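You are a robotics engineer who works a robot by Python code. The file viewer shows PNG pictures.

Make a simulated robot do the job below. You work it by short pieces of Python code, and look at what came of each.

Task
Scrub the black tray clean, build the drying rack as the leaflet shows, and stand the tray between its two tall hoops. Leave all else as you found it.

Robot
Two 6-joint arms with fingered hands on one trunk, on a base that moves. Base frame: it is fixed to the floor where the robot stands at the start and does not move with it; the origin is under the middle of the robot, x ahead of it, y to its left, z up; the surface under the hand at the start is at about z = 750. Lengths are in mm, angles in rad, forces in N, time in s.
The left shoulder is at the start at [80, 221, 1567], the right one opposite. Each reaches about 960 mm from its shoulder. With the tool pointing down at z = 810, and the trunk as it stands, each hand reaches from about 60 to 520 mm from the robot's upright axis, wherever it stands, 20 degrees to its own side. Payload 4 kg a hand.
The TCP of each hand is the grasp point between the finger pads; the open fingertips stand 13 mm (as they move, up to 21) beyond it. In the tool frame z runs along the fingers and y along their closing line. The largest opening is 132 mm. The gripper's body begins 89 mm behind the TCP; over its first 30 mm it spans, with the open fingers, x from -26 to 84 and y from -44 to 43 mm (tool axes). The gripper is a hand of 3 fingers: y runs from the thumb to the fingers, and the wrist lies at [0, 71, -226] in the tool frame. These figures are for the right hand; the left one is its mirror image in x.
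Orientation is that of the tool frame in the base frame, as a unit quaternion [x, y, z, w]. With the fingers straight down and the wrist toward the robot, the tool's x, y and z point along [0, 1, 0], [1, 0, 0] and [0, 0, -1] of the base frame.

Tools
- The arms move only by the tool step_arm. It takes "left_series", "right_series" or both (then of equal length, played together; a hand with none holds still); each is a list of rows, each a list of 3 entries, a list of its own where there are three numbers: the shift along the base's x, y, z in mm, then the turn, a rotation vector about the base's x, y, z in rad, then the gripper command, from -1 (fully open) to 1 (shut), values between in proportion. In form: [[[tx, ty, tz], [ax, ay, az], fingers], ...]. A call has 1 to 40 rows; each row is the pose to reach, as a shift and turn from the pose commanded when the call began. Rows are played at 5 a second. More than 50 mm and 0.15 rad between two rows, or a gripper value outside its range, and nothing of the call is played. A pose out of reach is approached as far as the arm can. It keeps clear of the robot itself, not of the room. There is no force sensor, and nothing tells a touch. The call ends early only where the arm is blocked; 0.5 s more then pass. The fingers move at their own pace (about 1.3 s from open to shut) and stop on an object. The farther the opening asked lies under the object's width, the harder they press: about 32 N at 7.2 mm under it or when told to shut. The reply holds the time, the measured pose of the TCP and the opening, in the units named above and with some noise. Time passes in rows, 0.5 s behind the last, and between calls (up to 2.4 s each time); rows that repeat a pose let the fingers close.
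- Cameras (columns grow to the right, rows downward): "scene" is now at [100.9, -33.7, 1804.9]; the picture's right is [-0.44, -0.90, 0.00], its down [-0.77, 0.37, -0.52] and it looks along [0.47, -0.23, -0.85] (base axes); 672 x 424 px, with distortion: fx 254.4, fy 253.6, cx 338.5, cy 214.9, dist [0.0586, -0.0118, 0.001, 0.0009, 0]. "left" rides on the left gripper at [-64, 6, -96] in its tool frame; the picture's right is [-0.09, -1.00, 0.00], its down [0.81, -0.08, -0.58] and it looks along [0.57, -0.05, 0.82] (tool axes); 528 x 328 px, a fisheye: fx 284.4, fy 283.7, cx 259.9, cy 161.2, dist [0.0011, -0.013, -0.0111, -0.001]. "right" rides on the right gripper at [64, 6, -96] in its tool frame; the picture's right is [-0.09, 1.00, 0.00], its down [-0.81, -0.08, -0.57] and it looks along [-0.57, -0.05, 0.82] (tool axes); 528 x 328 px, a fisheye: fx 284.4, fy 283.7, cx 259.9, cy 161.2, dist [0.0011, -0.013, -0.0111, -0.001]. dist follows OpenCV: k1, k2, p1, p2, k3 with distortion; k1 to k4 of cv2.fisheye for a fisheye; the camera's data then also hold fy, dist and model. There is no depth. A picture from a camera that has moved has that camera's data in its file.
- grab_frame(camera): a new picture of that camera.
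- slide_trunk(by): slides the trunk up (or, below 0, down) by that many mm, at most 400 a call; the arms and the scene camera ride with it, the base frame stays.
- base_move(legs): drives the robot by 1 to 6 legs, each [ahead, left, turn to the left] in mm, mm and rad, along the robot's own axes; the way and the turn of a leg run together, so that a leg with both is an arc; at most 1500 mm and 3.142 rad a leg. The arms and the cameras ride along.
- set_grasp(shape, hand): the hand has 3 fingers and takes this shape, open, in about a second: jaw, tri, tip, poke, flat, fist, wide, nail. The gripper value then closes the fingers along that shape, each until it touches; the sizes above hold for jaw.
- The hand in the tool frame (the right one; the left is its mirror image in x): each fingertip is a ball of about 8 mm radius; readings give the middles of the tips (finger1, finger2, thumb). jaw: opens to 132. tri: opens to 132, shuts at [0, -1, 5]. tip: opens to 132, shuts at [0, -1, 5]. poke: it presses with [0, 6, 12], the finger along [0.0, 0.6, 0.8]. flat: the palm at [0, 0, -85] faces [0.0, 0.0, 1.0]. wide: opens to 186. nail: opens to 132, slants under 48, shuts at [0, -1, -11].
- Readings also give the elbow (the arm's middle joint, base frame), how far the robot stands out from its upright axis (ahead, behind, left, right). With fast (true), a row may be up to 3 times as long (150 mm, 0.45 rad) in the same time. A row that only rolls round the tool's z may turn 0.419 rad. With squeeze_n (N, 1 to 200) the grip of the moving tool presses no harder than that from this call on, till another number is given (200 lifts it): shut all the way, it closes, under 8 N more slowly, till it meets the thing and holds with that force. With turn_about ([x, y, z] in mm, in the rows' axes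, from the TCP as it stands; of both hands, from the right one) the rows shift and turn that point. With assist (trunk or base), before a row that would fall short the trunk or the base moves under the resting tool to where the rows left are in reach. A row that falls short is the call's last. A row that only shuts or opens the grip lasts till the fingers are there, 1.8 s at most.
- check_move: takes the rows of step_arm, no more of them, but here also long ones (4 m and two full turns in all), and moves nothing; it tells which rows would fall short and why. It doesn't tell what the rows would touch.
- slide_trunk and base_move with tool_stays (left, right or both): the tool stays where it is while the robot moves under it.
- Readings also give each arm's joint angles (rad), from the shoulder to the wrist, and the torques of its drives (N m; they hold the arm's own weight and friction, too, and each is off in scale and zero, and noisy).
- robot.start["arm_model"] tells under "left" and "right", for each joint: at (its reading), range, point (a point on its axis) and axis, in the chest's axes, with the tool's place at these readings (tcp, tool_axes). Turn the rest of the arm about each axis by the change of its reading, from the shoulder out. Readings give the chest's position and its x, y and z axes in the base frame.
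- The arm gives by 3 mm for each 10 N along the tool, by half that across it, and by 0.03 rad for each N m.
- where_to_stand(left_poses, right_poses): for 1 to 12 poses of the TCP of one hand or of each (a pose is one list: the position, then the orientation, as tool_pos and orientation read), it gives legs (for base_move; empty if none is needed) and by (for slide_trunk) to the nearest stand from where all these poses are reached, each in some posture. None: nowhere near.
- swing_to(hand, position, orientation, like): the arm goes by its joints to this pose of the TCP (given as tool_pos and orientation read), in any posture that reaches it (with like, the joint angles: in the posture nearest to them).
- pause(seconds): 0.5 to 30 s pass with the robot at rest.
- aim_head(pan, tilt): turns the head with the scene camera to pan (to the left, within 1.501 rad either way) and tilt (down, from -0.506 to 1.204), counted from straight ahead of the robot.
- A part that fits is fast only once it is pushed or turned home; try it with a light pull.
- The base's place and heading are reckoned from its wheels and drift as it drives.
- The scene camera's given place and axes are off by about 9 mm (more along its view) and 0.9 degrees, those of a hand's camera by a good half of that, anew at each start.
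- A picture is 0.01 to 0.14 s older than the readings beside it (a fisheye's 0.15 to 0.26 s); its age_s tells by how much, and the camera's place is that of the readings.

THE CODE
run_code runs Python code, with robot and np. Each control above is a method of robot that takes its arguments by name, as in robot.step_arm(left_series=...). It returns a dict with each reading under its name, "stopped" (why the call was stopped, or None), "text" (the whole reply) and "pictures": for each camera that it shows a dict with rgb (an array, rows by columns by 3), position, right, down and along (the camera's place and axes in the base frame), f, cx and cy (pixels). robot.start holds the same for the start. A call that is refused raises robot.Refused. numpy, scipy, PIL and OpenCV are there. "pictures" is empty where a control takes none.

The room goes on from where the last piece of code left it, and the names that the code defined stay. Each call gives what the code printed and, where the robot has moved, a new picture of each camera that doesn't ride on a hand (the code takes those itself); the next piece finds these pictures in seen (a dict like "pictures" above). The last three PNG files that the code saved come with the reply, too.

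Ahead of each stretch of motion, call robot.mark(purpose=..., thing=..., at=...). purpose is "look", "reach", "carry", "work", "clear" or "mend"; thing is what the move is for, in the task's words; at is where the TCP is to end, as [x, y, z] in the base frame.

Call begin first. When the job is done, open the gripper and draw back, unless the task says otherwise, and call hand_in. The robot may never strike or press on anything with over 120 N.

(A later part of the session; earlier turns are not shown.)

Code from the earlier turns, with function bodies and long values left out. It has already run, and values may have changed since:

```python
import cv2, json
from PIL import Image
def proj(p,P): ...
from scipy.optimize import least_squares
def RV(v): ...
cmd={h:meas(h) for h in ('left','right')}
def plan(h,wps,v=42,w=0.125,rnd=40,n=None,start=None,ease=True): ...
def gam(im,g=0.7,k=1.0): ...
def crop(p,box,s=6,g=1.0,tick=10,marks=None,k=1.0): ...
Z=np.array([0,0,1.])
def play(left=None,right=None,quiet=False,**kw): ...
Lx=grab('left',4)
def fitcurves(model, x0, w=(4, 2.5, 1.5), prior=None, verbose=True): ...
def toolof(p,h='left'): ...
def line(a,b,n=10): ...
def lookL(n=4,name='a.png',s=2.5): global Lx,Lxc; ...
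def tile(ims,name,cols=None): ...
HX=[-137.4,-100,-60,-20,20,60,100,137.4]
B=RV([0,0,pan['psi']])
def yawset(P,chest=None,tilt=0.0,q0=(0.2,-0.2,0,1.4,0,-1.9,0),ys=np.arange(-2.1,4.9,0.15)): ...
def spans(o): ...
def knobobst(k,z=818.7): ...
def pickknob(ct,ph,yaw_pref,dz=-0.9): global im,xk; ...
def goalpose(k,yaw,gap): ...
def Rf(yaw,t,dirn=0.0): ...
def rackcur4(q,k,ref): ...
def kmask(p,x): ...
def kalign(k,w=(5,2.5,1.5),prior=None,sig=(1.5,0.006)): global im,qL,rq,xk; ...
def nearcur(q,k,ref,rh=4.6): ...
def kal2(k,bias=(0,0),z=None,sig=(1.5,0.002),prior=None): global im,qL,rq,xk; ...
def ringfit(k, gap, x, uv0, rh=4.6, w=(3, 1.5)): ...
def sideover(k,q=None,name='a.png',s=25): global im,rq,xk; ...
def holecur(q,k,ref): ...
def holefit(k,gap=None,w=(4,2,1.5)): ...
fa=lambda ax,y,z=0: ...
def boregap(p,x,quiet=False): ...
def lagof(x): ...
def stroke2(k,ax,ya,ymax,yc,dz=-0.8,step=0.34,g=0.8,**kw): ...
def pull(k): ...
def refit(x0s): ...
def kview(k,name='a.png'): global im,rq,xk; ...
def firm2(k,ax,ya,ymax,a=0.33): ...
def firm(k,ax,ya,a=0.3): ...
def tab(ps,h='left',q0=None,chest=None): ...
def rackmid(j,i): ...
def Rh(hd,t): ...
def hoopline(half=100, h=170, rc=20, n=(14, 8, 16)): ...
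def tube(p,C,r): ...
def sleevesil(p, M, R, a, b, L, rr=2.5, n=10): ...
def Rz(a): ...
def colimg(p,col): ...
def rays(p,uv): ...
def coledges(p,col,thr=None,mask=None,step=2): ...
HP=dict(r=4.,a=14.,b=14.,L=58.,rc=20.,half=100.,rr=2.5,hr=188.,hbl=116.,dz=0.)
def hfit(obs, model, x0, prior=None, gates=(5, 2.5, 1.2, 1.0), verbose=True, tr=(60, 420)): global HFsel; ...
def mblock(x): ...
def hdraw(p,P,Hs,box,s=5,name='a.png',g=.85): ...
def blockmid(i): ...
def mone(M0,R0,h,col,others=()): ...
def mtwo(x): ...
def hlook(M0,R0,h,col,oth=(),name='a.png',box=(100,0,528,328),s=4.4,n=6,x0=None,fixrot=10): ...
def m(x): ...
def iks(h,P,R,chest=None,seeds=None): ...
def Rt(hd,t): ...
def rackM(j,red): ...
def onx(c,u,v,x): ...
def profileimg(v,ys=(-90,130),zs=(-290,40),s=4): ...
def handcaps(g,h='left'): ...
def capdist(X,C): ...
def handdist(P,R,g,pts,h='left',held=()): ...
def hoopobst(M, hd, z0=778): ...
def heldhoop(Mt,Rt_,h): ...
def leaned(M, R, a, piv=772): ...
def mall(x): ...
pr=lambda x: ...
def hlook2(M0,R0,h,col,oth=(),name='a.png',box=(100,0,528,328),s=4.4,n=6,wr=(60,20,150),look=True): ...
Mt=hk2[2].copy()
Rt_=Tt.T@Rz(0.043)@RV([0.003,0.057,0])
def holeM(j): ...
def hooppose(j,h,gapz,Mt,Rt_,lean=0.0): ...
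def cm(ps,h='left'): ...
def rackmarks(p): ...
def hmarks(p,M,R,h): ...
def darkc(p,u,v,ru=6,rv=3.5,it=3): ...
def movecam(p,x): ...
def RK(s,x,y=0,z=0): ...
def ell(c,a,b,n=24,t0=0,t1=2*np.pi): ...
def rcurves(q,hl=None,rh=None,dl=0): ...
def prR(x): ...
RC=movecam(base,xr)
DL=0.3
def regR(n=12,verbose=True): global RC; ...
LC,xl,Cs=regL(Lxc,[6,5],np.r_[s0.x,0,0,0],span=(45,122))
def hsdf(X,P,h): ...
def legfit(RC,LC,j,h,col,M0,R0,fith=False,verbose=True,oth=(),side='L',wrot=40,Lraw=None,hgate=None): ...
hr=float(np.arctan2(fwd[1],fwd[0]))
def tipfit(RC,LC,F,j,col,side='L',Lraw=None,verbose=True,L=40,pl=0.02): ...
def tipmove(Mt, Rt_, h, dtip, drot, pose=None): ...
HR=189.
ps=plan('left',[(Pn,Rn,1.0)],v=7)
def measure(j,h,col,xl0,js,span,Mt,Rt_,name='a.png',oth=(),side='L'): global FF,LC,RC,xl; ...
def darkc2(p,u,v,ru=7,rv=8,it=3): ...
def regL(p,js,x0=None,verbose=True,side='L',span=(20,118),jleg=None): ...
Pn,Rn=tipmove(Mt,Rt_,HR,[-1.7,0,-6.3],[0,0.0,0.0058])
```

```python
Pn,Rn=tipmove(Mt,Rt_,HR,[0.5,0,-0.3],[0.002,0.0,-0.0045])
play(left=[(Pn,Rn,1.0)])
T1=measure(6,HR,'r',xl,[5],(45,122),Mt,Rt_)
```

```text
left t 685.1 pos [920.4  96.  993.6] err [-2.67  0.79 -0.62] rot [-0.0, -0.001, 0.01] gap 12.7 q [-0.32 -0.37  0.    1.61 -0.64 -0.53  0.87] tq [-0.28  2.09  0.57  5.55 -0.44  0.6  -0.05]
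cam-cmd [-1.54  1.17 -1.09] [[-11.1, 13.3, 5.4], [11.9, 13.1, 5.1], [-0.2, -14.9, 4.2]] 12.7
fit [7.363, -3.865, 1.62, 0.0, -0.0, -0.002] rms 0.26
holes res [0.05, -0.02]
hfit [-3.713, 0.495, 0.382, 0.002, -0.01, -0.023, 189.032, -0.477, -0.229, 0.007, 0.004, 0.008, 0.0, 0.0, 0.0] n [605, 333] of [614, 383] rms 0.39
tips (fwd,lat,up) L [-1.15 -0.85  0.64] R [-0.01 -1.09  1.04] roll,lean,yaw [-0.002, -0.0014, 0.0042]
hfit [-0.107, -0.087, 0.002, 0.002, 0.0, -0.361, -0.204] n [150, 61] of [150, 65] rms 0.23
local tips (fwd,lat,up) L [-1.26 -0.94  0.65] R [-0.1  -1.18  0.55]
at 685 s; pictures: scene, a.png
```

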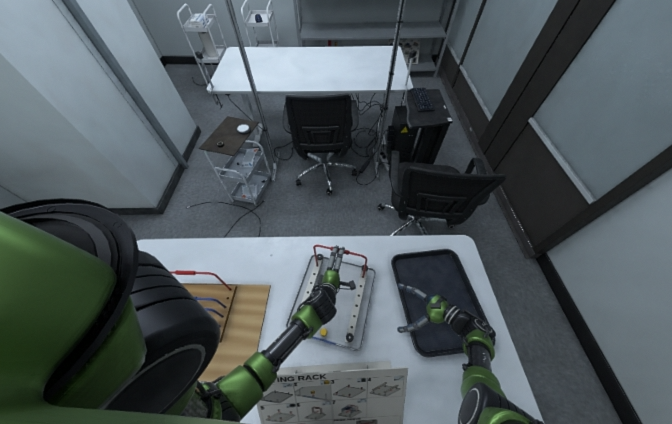

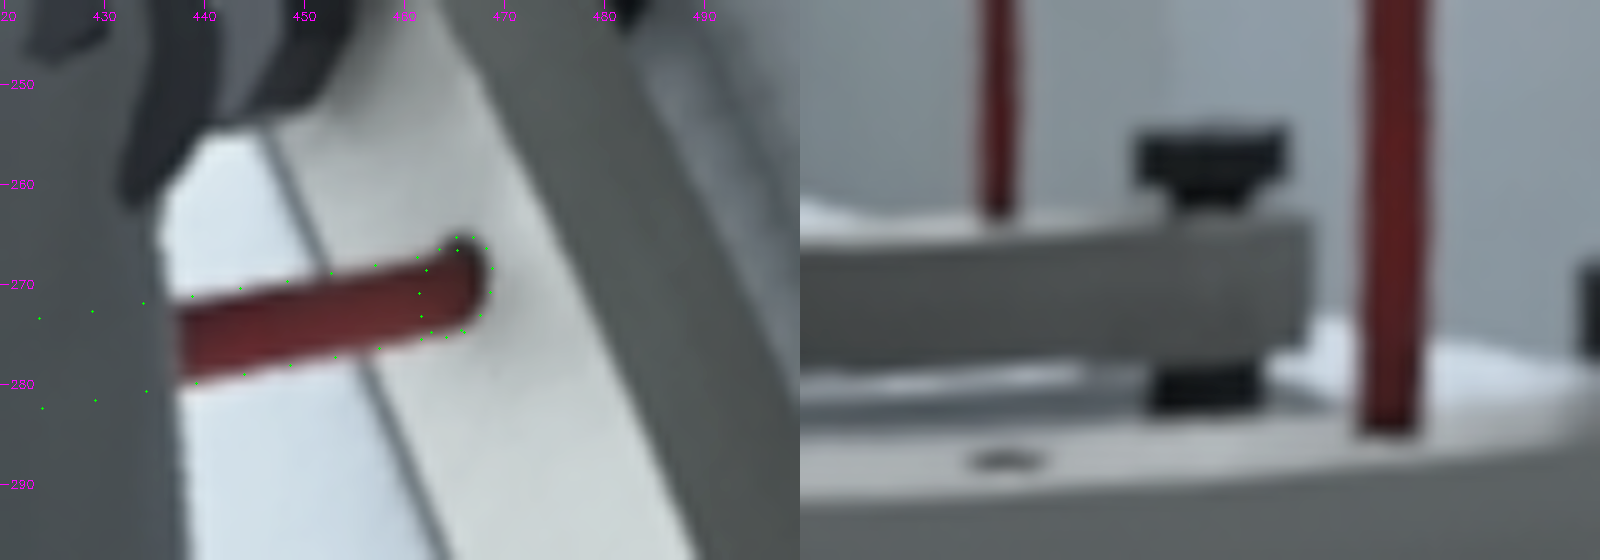

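```python
rows=[tipmove(Mt,Rt_,HR,[f,l,z],[0.0,0.0,y])+(1.0,) for f,l,z,y in ((0.5,0.5,-0.2,-0.005),(0.7,0.8,-1.0,-0.007),(0.8,0.9,-2.2,-0.008),(0.8,0.9,-3.8,-0.008))]
play(left=rows)
T1=measure(6,HR,'r',xl,[5],(45,122),Mt,Rt_)
```

```text
left t 686.3 pos [922.4  98.4 989.8] err [-1.64  2.45 -0.62] rot [0.0, 0.001, 0.009] gap 11.9 q [-0.3  -0.37  0.    1.6  -0.62 -0.51  0.84] tq [ 0.16  2.1   0.62  5.33 -0.5   0.71  0.  ]
cam-cmd [ 0.74  3.19 -1.3 ] [[-11.1, 13.3, 5.4], [11.9, 13.1, 5.1], [-0.2, -14.9, 4.2]] 11.9
fit [5.653, -5.214, 2.295, 0.0, -0.001, -0.001] rms 0.25
holes res [0.05, -0.02]
hfit [-2.938, 2.13, 0.884, -0.005, -0.008, -0.016, 188.939, -0.46, -0.189, 0.013, 0.005, 0.008, 0.0, 0.0, 0.0] n [586, 331] of [595, 380] rms 0.39
tips (fwd,lat,up) L [-0.16  1.16 -2.83] R [ 0.69  0.93 -0.91] roll,lean,yaw [-0.0096, 0.0028, 0.0027]
hfit [-0.001, -0.252, 0.775, -0.002, -0.001, -0.35, -0.18] n [144, 61] of [144, 65] rms 0.27
local tips (fwd,lat,up) L [-0.16  0.9  -2.05] R [0.54 0.68 0.32]
at 686 s; pictures: scene, a.png
```

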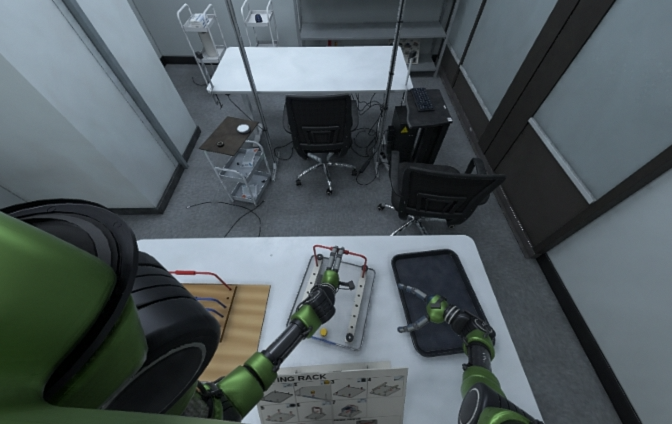

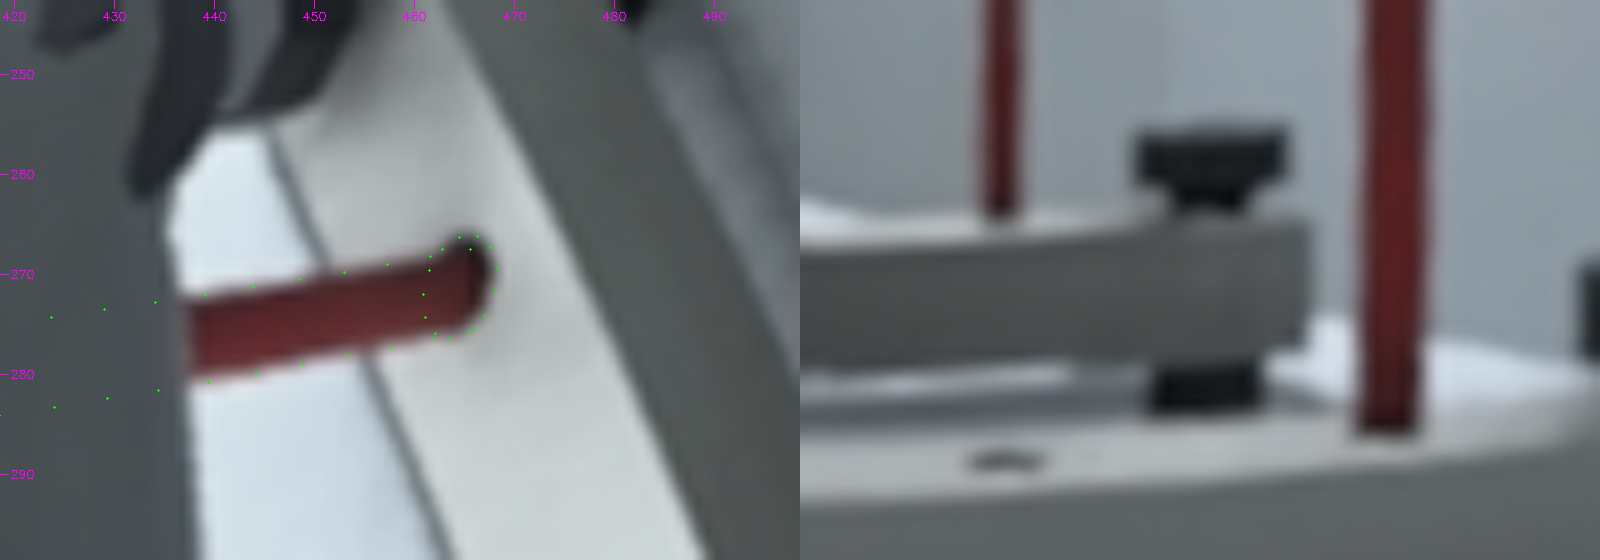

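```python
def hstate(j,h,col,Mt,Rt_,oth=(),name='a.png',box=None):
    global RC
    lookL(6,None); RC=regR(10,verbose=False)
    Pt,Tt=toolof(Lxc); M0=holeM(j)+Z*0; M0[2]=(Pt+Tt@Mt)[2]; R0=Rz(hr)
    e=coledges(RC,col,thr=0.06 if col=='r' else 0.1,step=1); C=np.vstack([M0+c@R0.T for c in hoopline(100,M0[2]-806,HP['rc'],(60,12,20)).values()]); uv=proj(RC,C); e=e[np.linalg.norm(e[:,None]-uv[None],axis=2).min(1)<9]
    m=lambda x:(HP,[(M0+B@x[:3],R0@RV(x[3:6]),(h+30,x[6]),'A')]+[(o[0],o[1],(o[2],x[6]),'A') for o in oth])
    def pr(x):
        R=R0@RV(x[3:6]); f=B.T@(M0+B@x[:3]+R@np.array([0,0,-(M0[2]-803.7)])-holeM(j)); return np.r_[f[1]*2,x[3]*100,(x[6]+.45)*3]
    x=hfit([(RC,e,'A')],m,np.r_[np.zeros(6),-.45],prior=pr,gates=(5,3,1.5,1.0),tr=(150,560),verbose=False)
    print('bar z',round(M0[2]+x[2],2),'tip depth',round(803.7-(M0[2]+x[2]-h),2),'top fwd,lat',x[:2],'roll,lean,yaw',np.round(x[3:6],4).tolist())
    if name:
        u=proj(RC,np.array([RK('L',HX[j]),RK('R',HX[j])]))[:,0].mean(); b=np.ascontiguousarray(crop(RC,(u-70,20,u+90,270),4,.85,0,None)[::-1,::-1]); a=crop(Lx,(150,40,528,328),3.4,.85,20)
        im=np.zeros((max(a.shape[0],b.shape[0]),a.shape[1]+b.shape[1],3),np.uint8); im[:a.shape[0],:a.shape[1]]=a; im[:b.shape[0],a.shape[1]:]=b; Image.fromarray(im).save(name)
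    return M0+B@x[:3],R0@RV(x[3:6])
_=hstate(6,HR,'r',Mt,Rt_,name=None)
P0,R0=cmd['left']
robot.mark(purpose='carry',thing='first red hoop',at=list(np.round(P0-Z*10)))
play(left=[(P0-Z*d,R0,1.0) for d in (2.5,5,7.5,9.5)])
_=hstate(6,HR,'r',Mt,Rt_)
```

```text
cam-cmd [ 0.74  3.19 -1.3 ] [[-11.1, 13.3, 5.4], [11.9, 13.1, 5.1], [-0.2, -14.9, 4.2]] 11.9
bar z 990.09 tip depth 2.61 top fwd,lat [-0.41 -1.78] roll,lean,yaw [0.0097, -0.0028, 0.0011]
left t 687.6 pos [922.7  98.8 980.4] err [-1.34  2.85 -0.52] rot [-0.0, -0.001, 0.011] gap 11.9 q [-0.3  -0.36  0.    1.56 -0.65 -0.48  0.88] tq [-0.07  2.15  0.66  5.28 -0.49  0.68 -0.01]
cam-cmd [-0.96  2.6  -1.54] [[-11.1, 13.3, 5.4], [11.9, 13.1, 5.1], [-0.2, -14.9, 4.2]] 11.9
bar z 980.91 tip depth 11.79 top fwd,lat [-1.08 -3.32] roll,lean,yaw [0.0189, -0.0065, 0.0024]
at 688 s; pictures: scene, a.png
```

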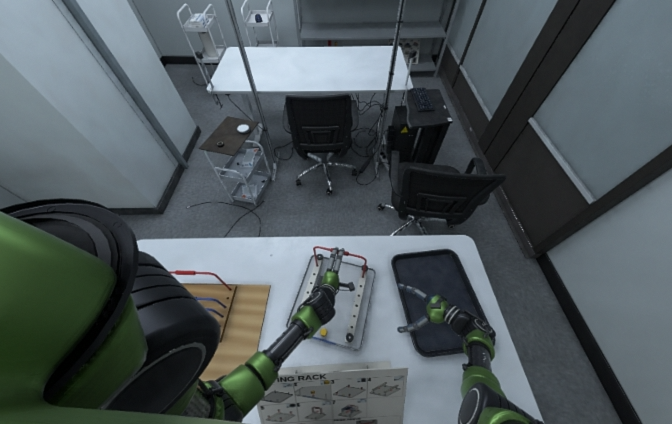

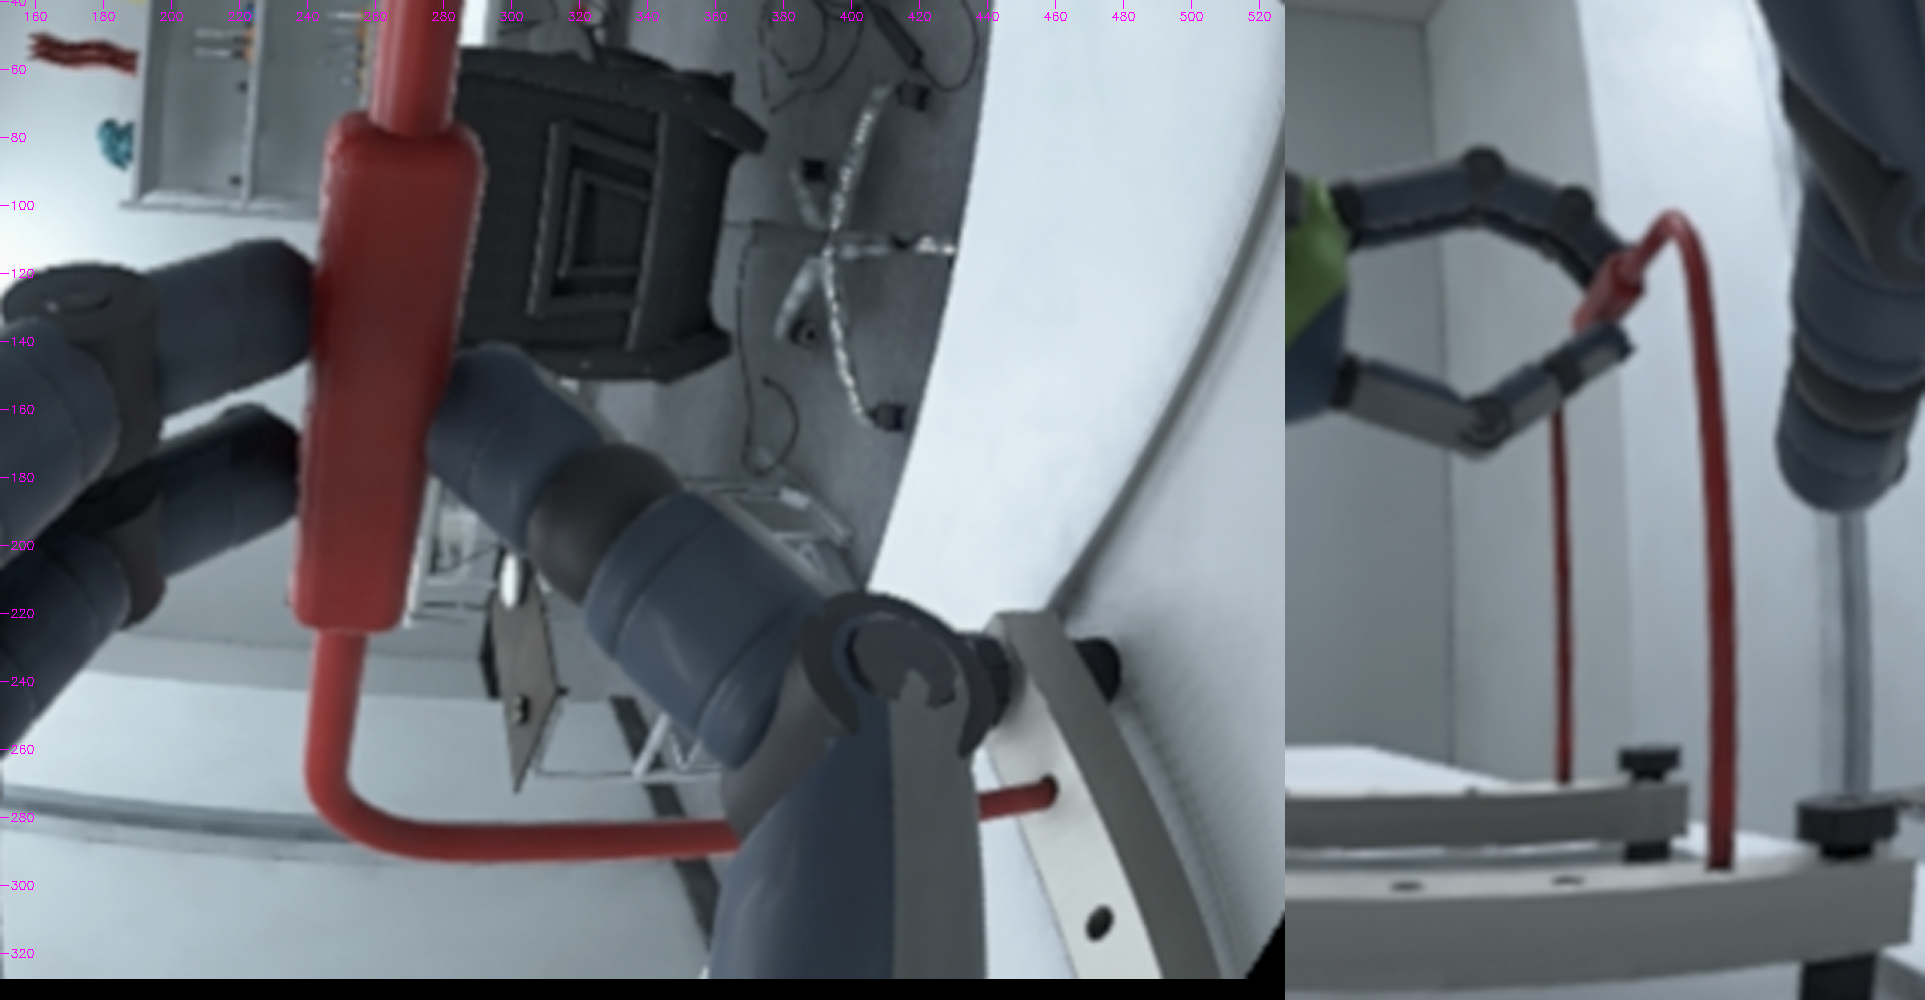

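```python
P0,R0=cmd['left']
robot.mark(purpose='work',thing='first red hoop',at=list(np.round(P0-Z*7)))
play(left=[(P0-Z*d,R0,1.0) for d in (2.5,5,7.5,10)],squeeze_n=22)
_=hstate(6,HR,'r',Mt,Rt_)
```

```text
left t 688.9 pos [923.5  96.9 973.3] err [-0.54  0.95  2.38] rot [-0.001, -0.007, 0.005] gap 12.6 q [-0.3  -0.34  0.    1.52 -0.69 -0.46  0.91] tq [ 0.    0.52  0.66  2.78  0.13 -0.08 -0.05]
cam-cmd [0.41 1.23 0.62] [[-11.1, 13.3, 5.4], [11.9, 13.1, 5.1], [0.0, -13.6, 3.2]] 12.6
bar z 973.95 tip depth 18.75 top fwd,lat [ 0.21 -2.81] roll,lean,yaw [0.0167, 0.0022, -0.0002]
at 689 s; pictures: scene, a.png
```

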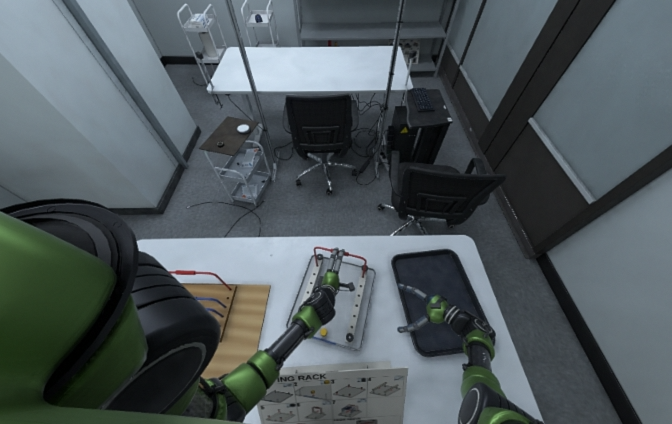

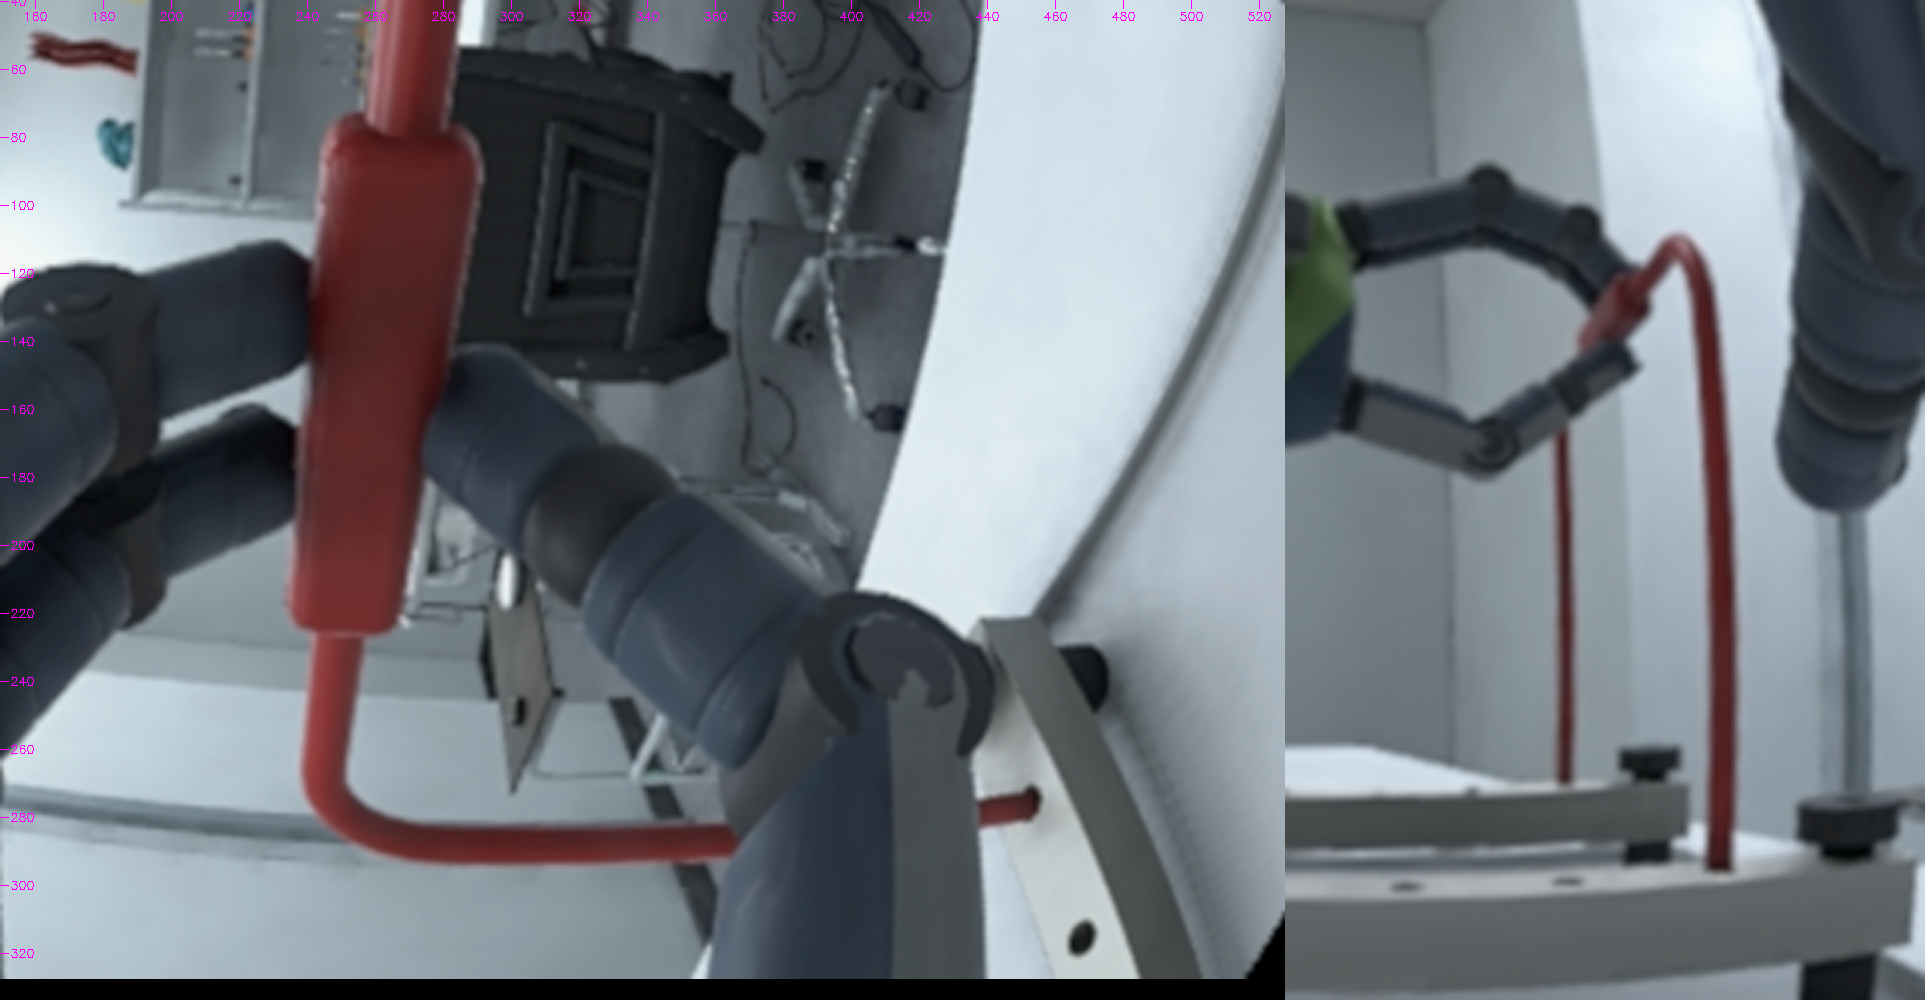

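```python
P0,R0=cmd['left']
robot.mark(purpose='work',thing='first red hoop',at=list(np.round(P0)))
play(left=[(P0-Z*d,R0,1.0) for d in (3,6,9,11)],squeeze_n=30)
_=hstate(6,HR,'r',Mt,Rt_)
```

```text
left t 690.2 pos [924.4  97.2 968.3] err [0.36 1.25 8.38] rot [-0.007, -0.021, 0.011] gap 11.4 q [-0.3  -0.33  0.    1.48 -0.74 -0.43  0.96] tq [-1.74 -4.26  0.59 -3.09  1.43 -1.49 -0.23]
cam-cmd [2.64 1.03 7.91] [[-11.7, 17.1, 6.2], [12.0, 17.8, 6.5], [0.3, -9.5, 1.3]] 11.4
bar z 973.7 tip depth 19.0 top fwd,lat [ 1.76 -3.63] roll,lean,yaw [0.0222, 0.009, 0.0012]
at 690 s; pictures: scene, a.png
```

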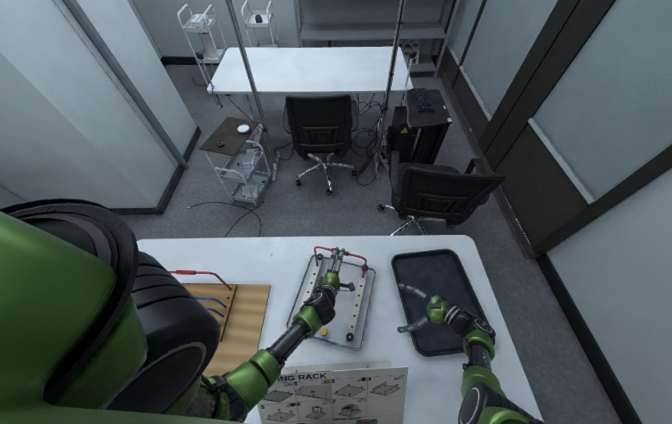

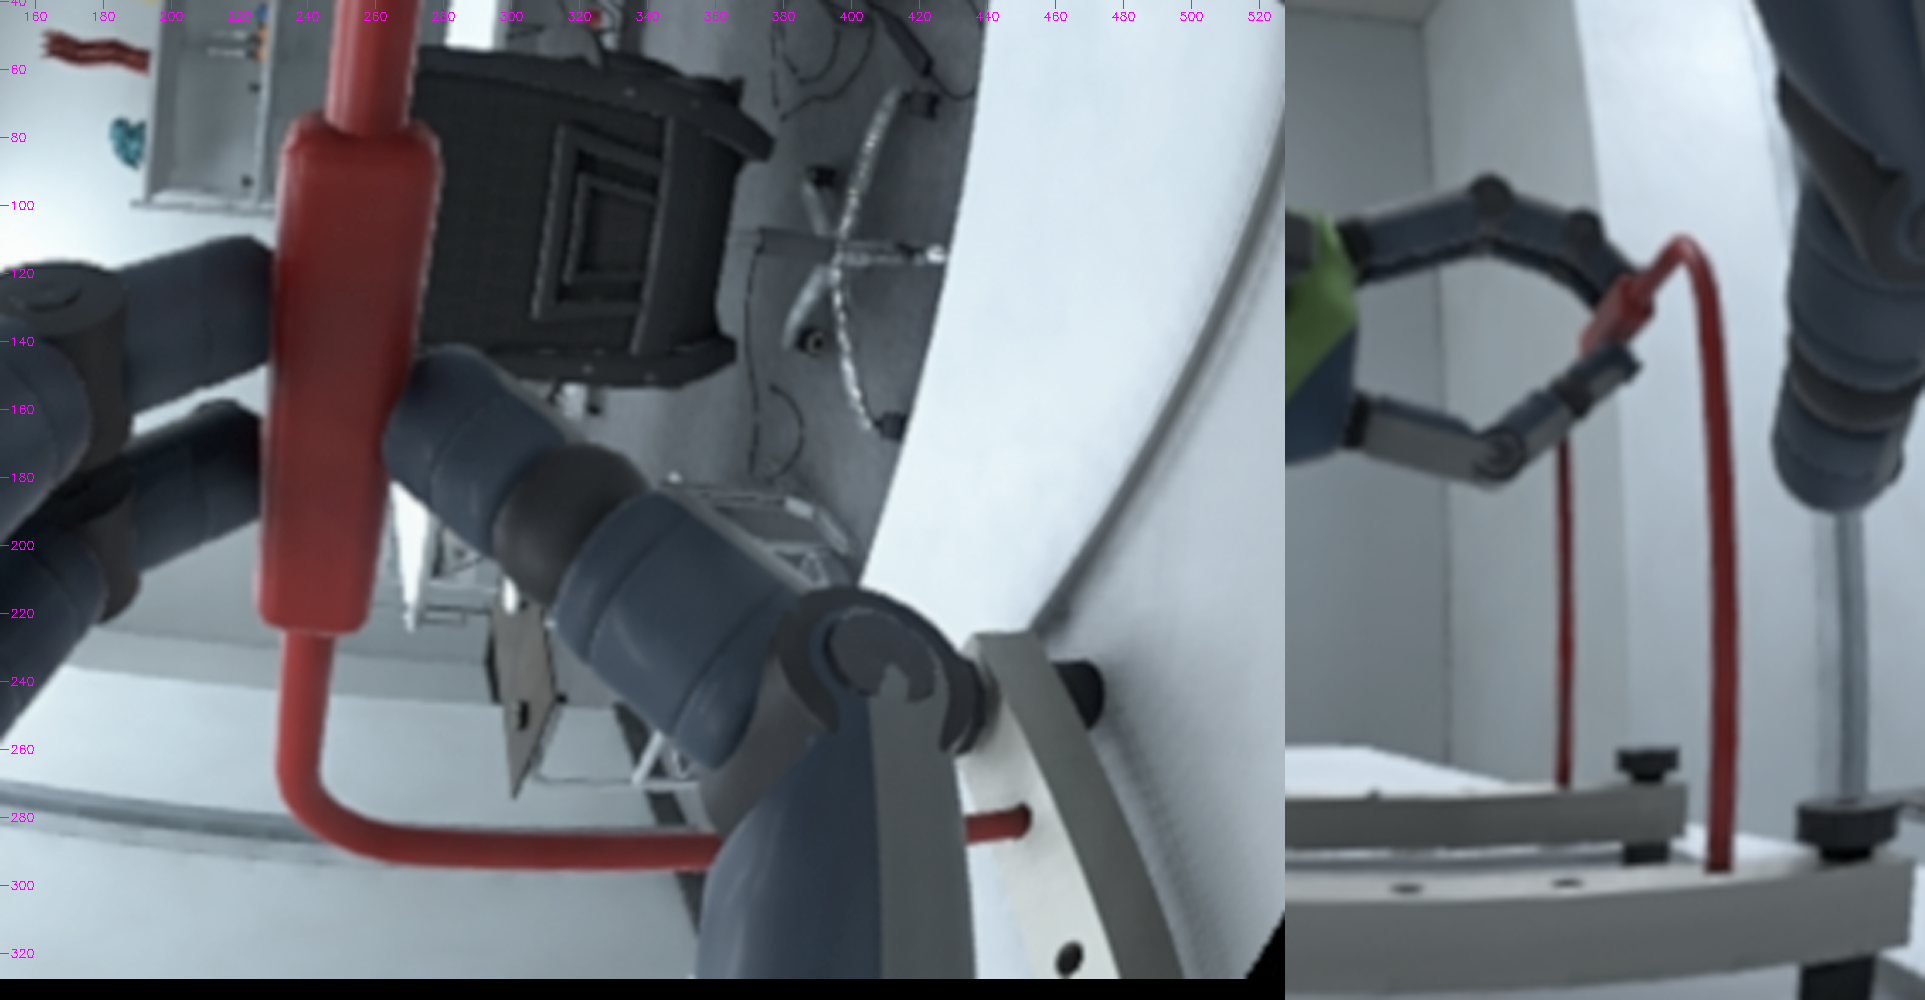

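```python
P0,R0=cmd['left']; print(P0)
robot.mark(purpose='work',thing='first red hoop',at=list(np.round(P0+Z*14)))
play(left=[(P0+Z*d,R0,1.0) for d in (6,12,16,19.5)],squeeze_n=20)
_=hstate(6,HR,'r',Mt,Rt_)
```

```text
[924.04  95.95 959.92]
left t 691.4 pos [922.8  97.3 978.8] err [-1.24  1.35 -0.62] rot [-0.001, -0.002, 0.011] gap 12.9 q [-0.3  -0.35  0.    1.55 -0.66 -0.48  0.89] tq [ 0.06  2.02  0.58  5.55 -0.28  0.5  -0.06]
cam-cmd [-0.94  0.89 -0.58] [[-12.0, 14.0, 6.1], [12.3, 14.5, 5.0], [0.0, -12.5, 2.9]] 12.9
bar z 979.47 tip depth 13.23 top fwd,lat [-0.68 -2.39] roll,lean,yaw [0.0133, -0.0013, -0.0007]
at 691 s; pictures: scene, a.png
```

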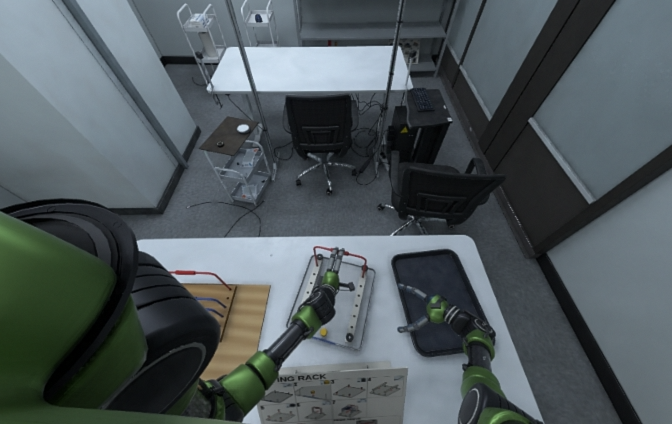

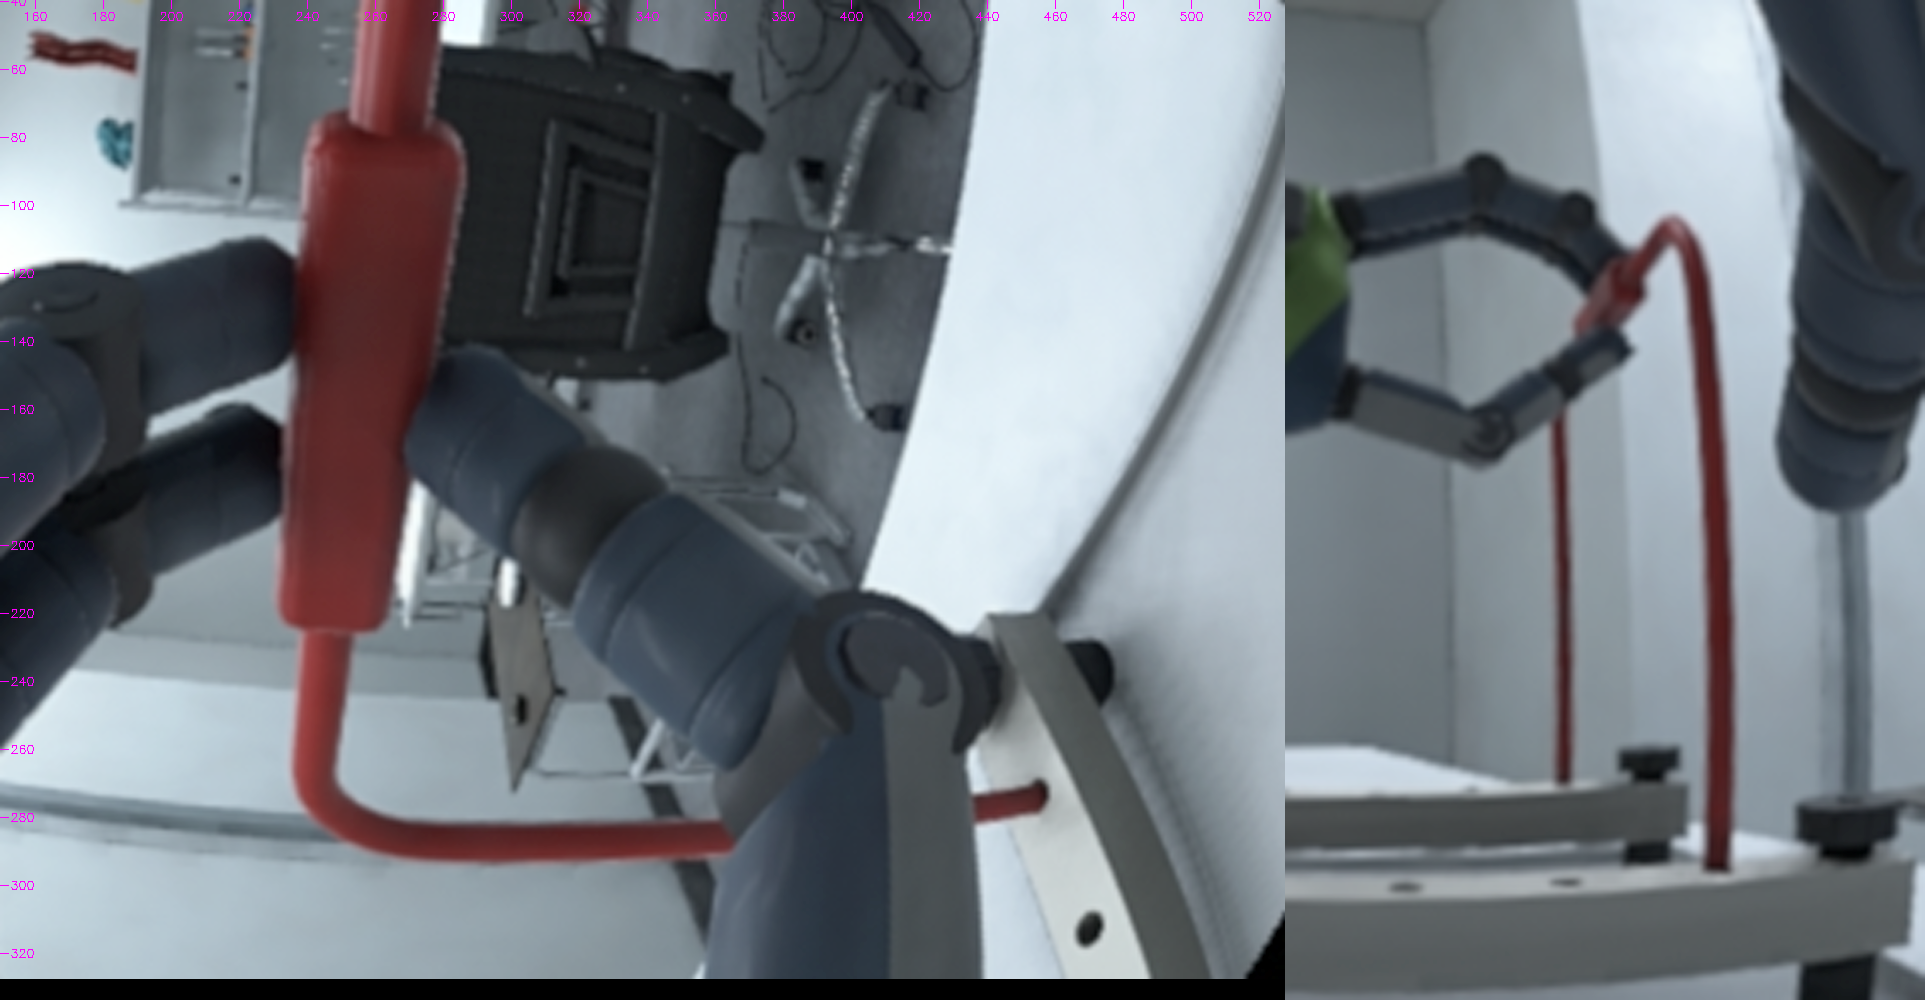

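```python
A_,B_,C_=np.array([536,301,1000.]),np.array([597,-120,1000.]),np.array([385,276,750.])
nrm=np.cross(B_-A_,C_-A_); nrm/=np.linalg.norm(nrm); nrm*=np.sign(-nrm[0]); ctr=A_+0.5*(B_-A_)+0.5*(C_-A_); cand=[]
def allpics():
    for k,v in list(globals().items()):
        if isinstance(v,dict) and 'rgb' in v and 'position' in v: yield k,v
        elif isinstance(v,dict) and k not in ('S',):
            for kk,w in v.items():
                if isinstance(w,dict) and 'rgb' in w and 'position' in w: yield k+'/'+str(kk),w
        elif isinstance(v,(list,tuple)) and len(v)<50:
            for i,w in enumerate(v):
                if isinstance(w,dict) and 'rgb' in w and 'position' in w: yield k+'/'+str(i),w
PICS=dict(allpics())
for k,v in PICS.items():
    try:
        if (v['position']-ctr)@nrm<=0: continue
        uv=proj(v,np.array([A_,B_,B_+C_-A_,C_])); H,W=v['rgb'].shape[:2]
        if np.abs(uv).max()>1500: continue
        ins=((uv[:,0]>0)&(uv[:,0]<W)&(uv[:,1]>0)&(uv[:,1]<H)).sum(); cand.append((k,int(ins),int(cv2.contourArea(uv.astype(np.float32)))))
    except Exception as e: pass
print(sorted(cand,key=lambda c:-c[2])[:25])
```

```text
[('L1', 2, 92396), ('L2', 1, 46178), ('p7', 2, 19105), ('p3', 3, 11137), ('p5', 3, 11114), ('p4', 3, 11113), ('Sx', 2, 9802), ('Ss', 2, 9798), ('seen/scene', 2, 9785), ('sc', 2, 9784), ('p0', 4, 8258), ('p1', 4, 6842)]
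at 691 s; pictures: none, as the robot has not moved
```

```python
def rect(v,s=3.6):
    e1=(B_-A_); W=np.linalg.norm(e1); e1/=W; e2=(C_-A_); H=np.linalg.norm(e2); e2/=H
    a,b=np.meshgrid(np.arange(-25,W+25,1/s),np.arange(-20,H+25,1/s)); X=A_+a[...,None]*e1+b[...,None]*e2
    uv=proj(v,X.reshape(-1,3)).reshape(a.shape+(2,)).astype(np.float32); return np.ascontiguousarray(gam(cv2.remap(v['rgb'],uv[...,0],uv[...,1],cv2.INTER_CUBIC),.9,1.0))
Image.fromarray(rect(PICS['L1'])).save('a.png'); Image.fromarray(rect(PICS['p7'])).save('b.png'); Image.fromarray(rect(PICS['p3'])).save('c.png')
```

```text
at 691 s; pictures: a.png, b.png, c.png
```

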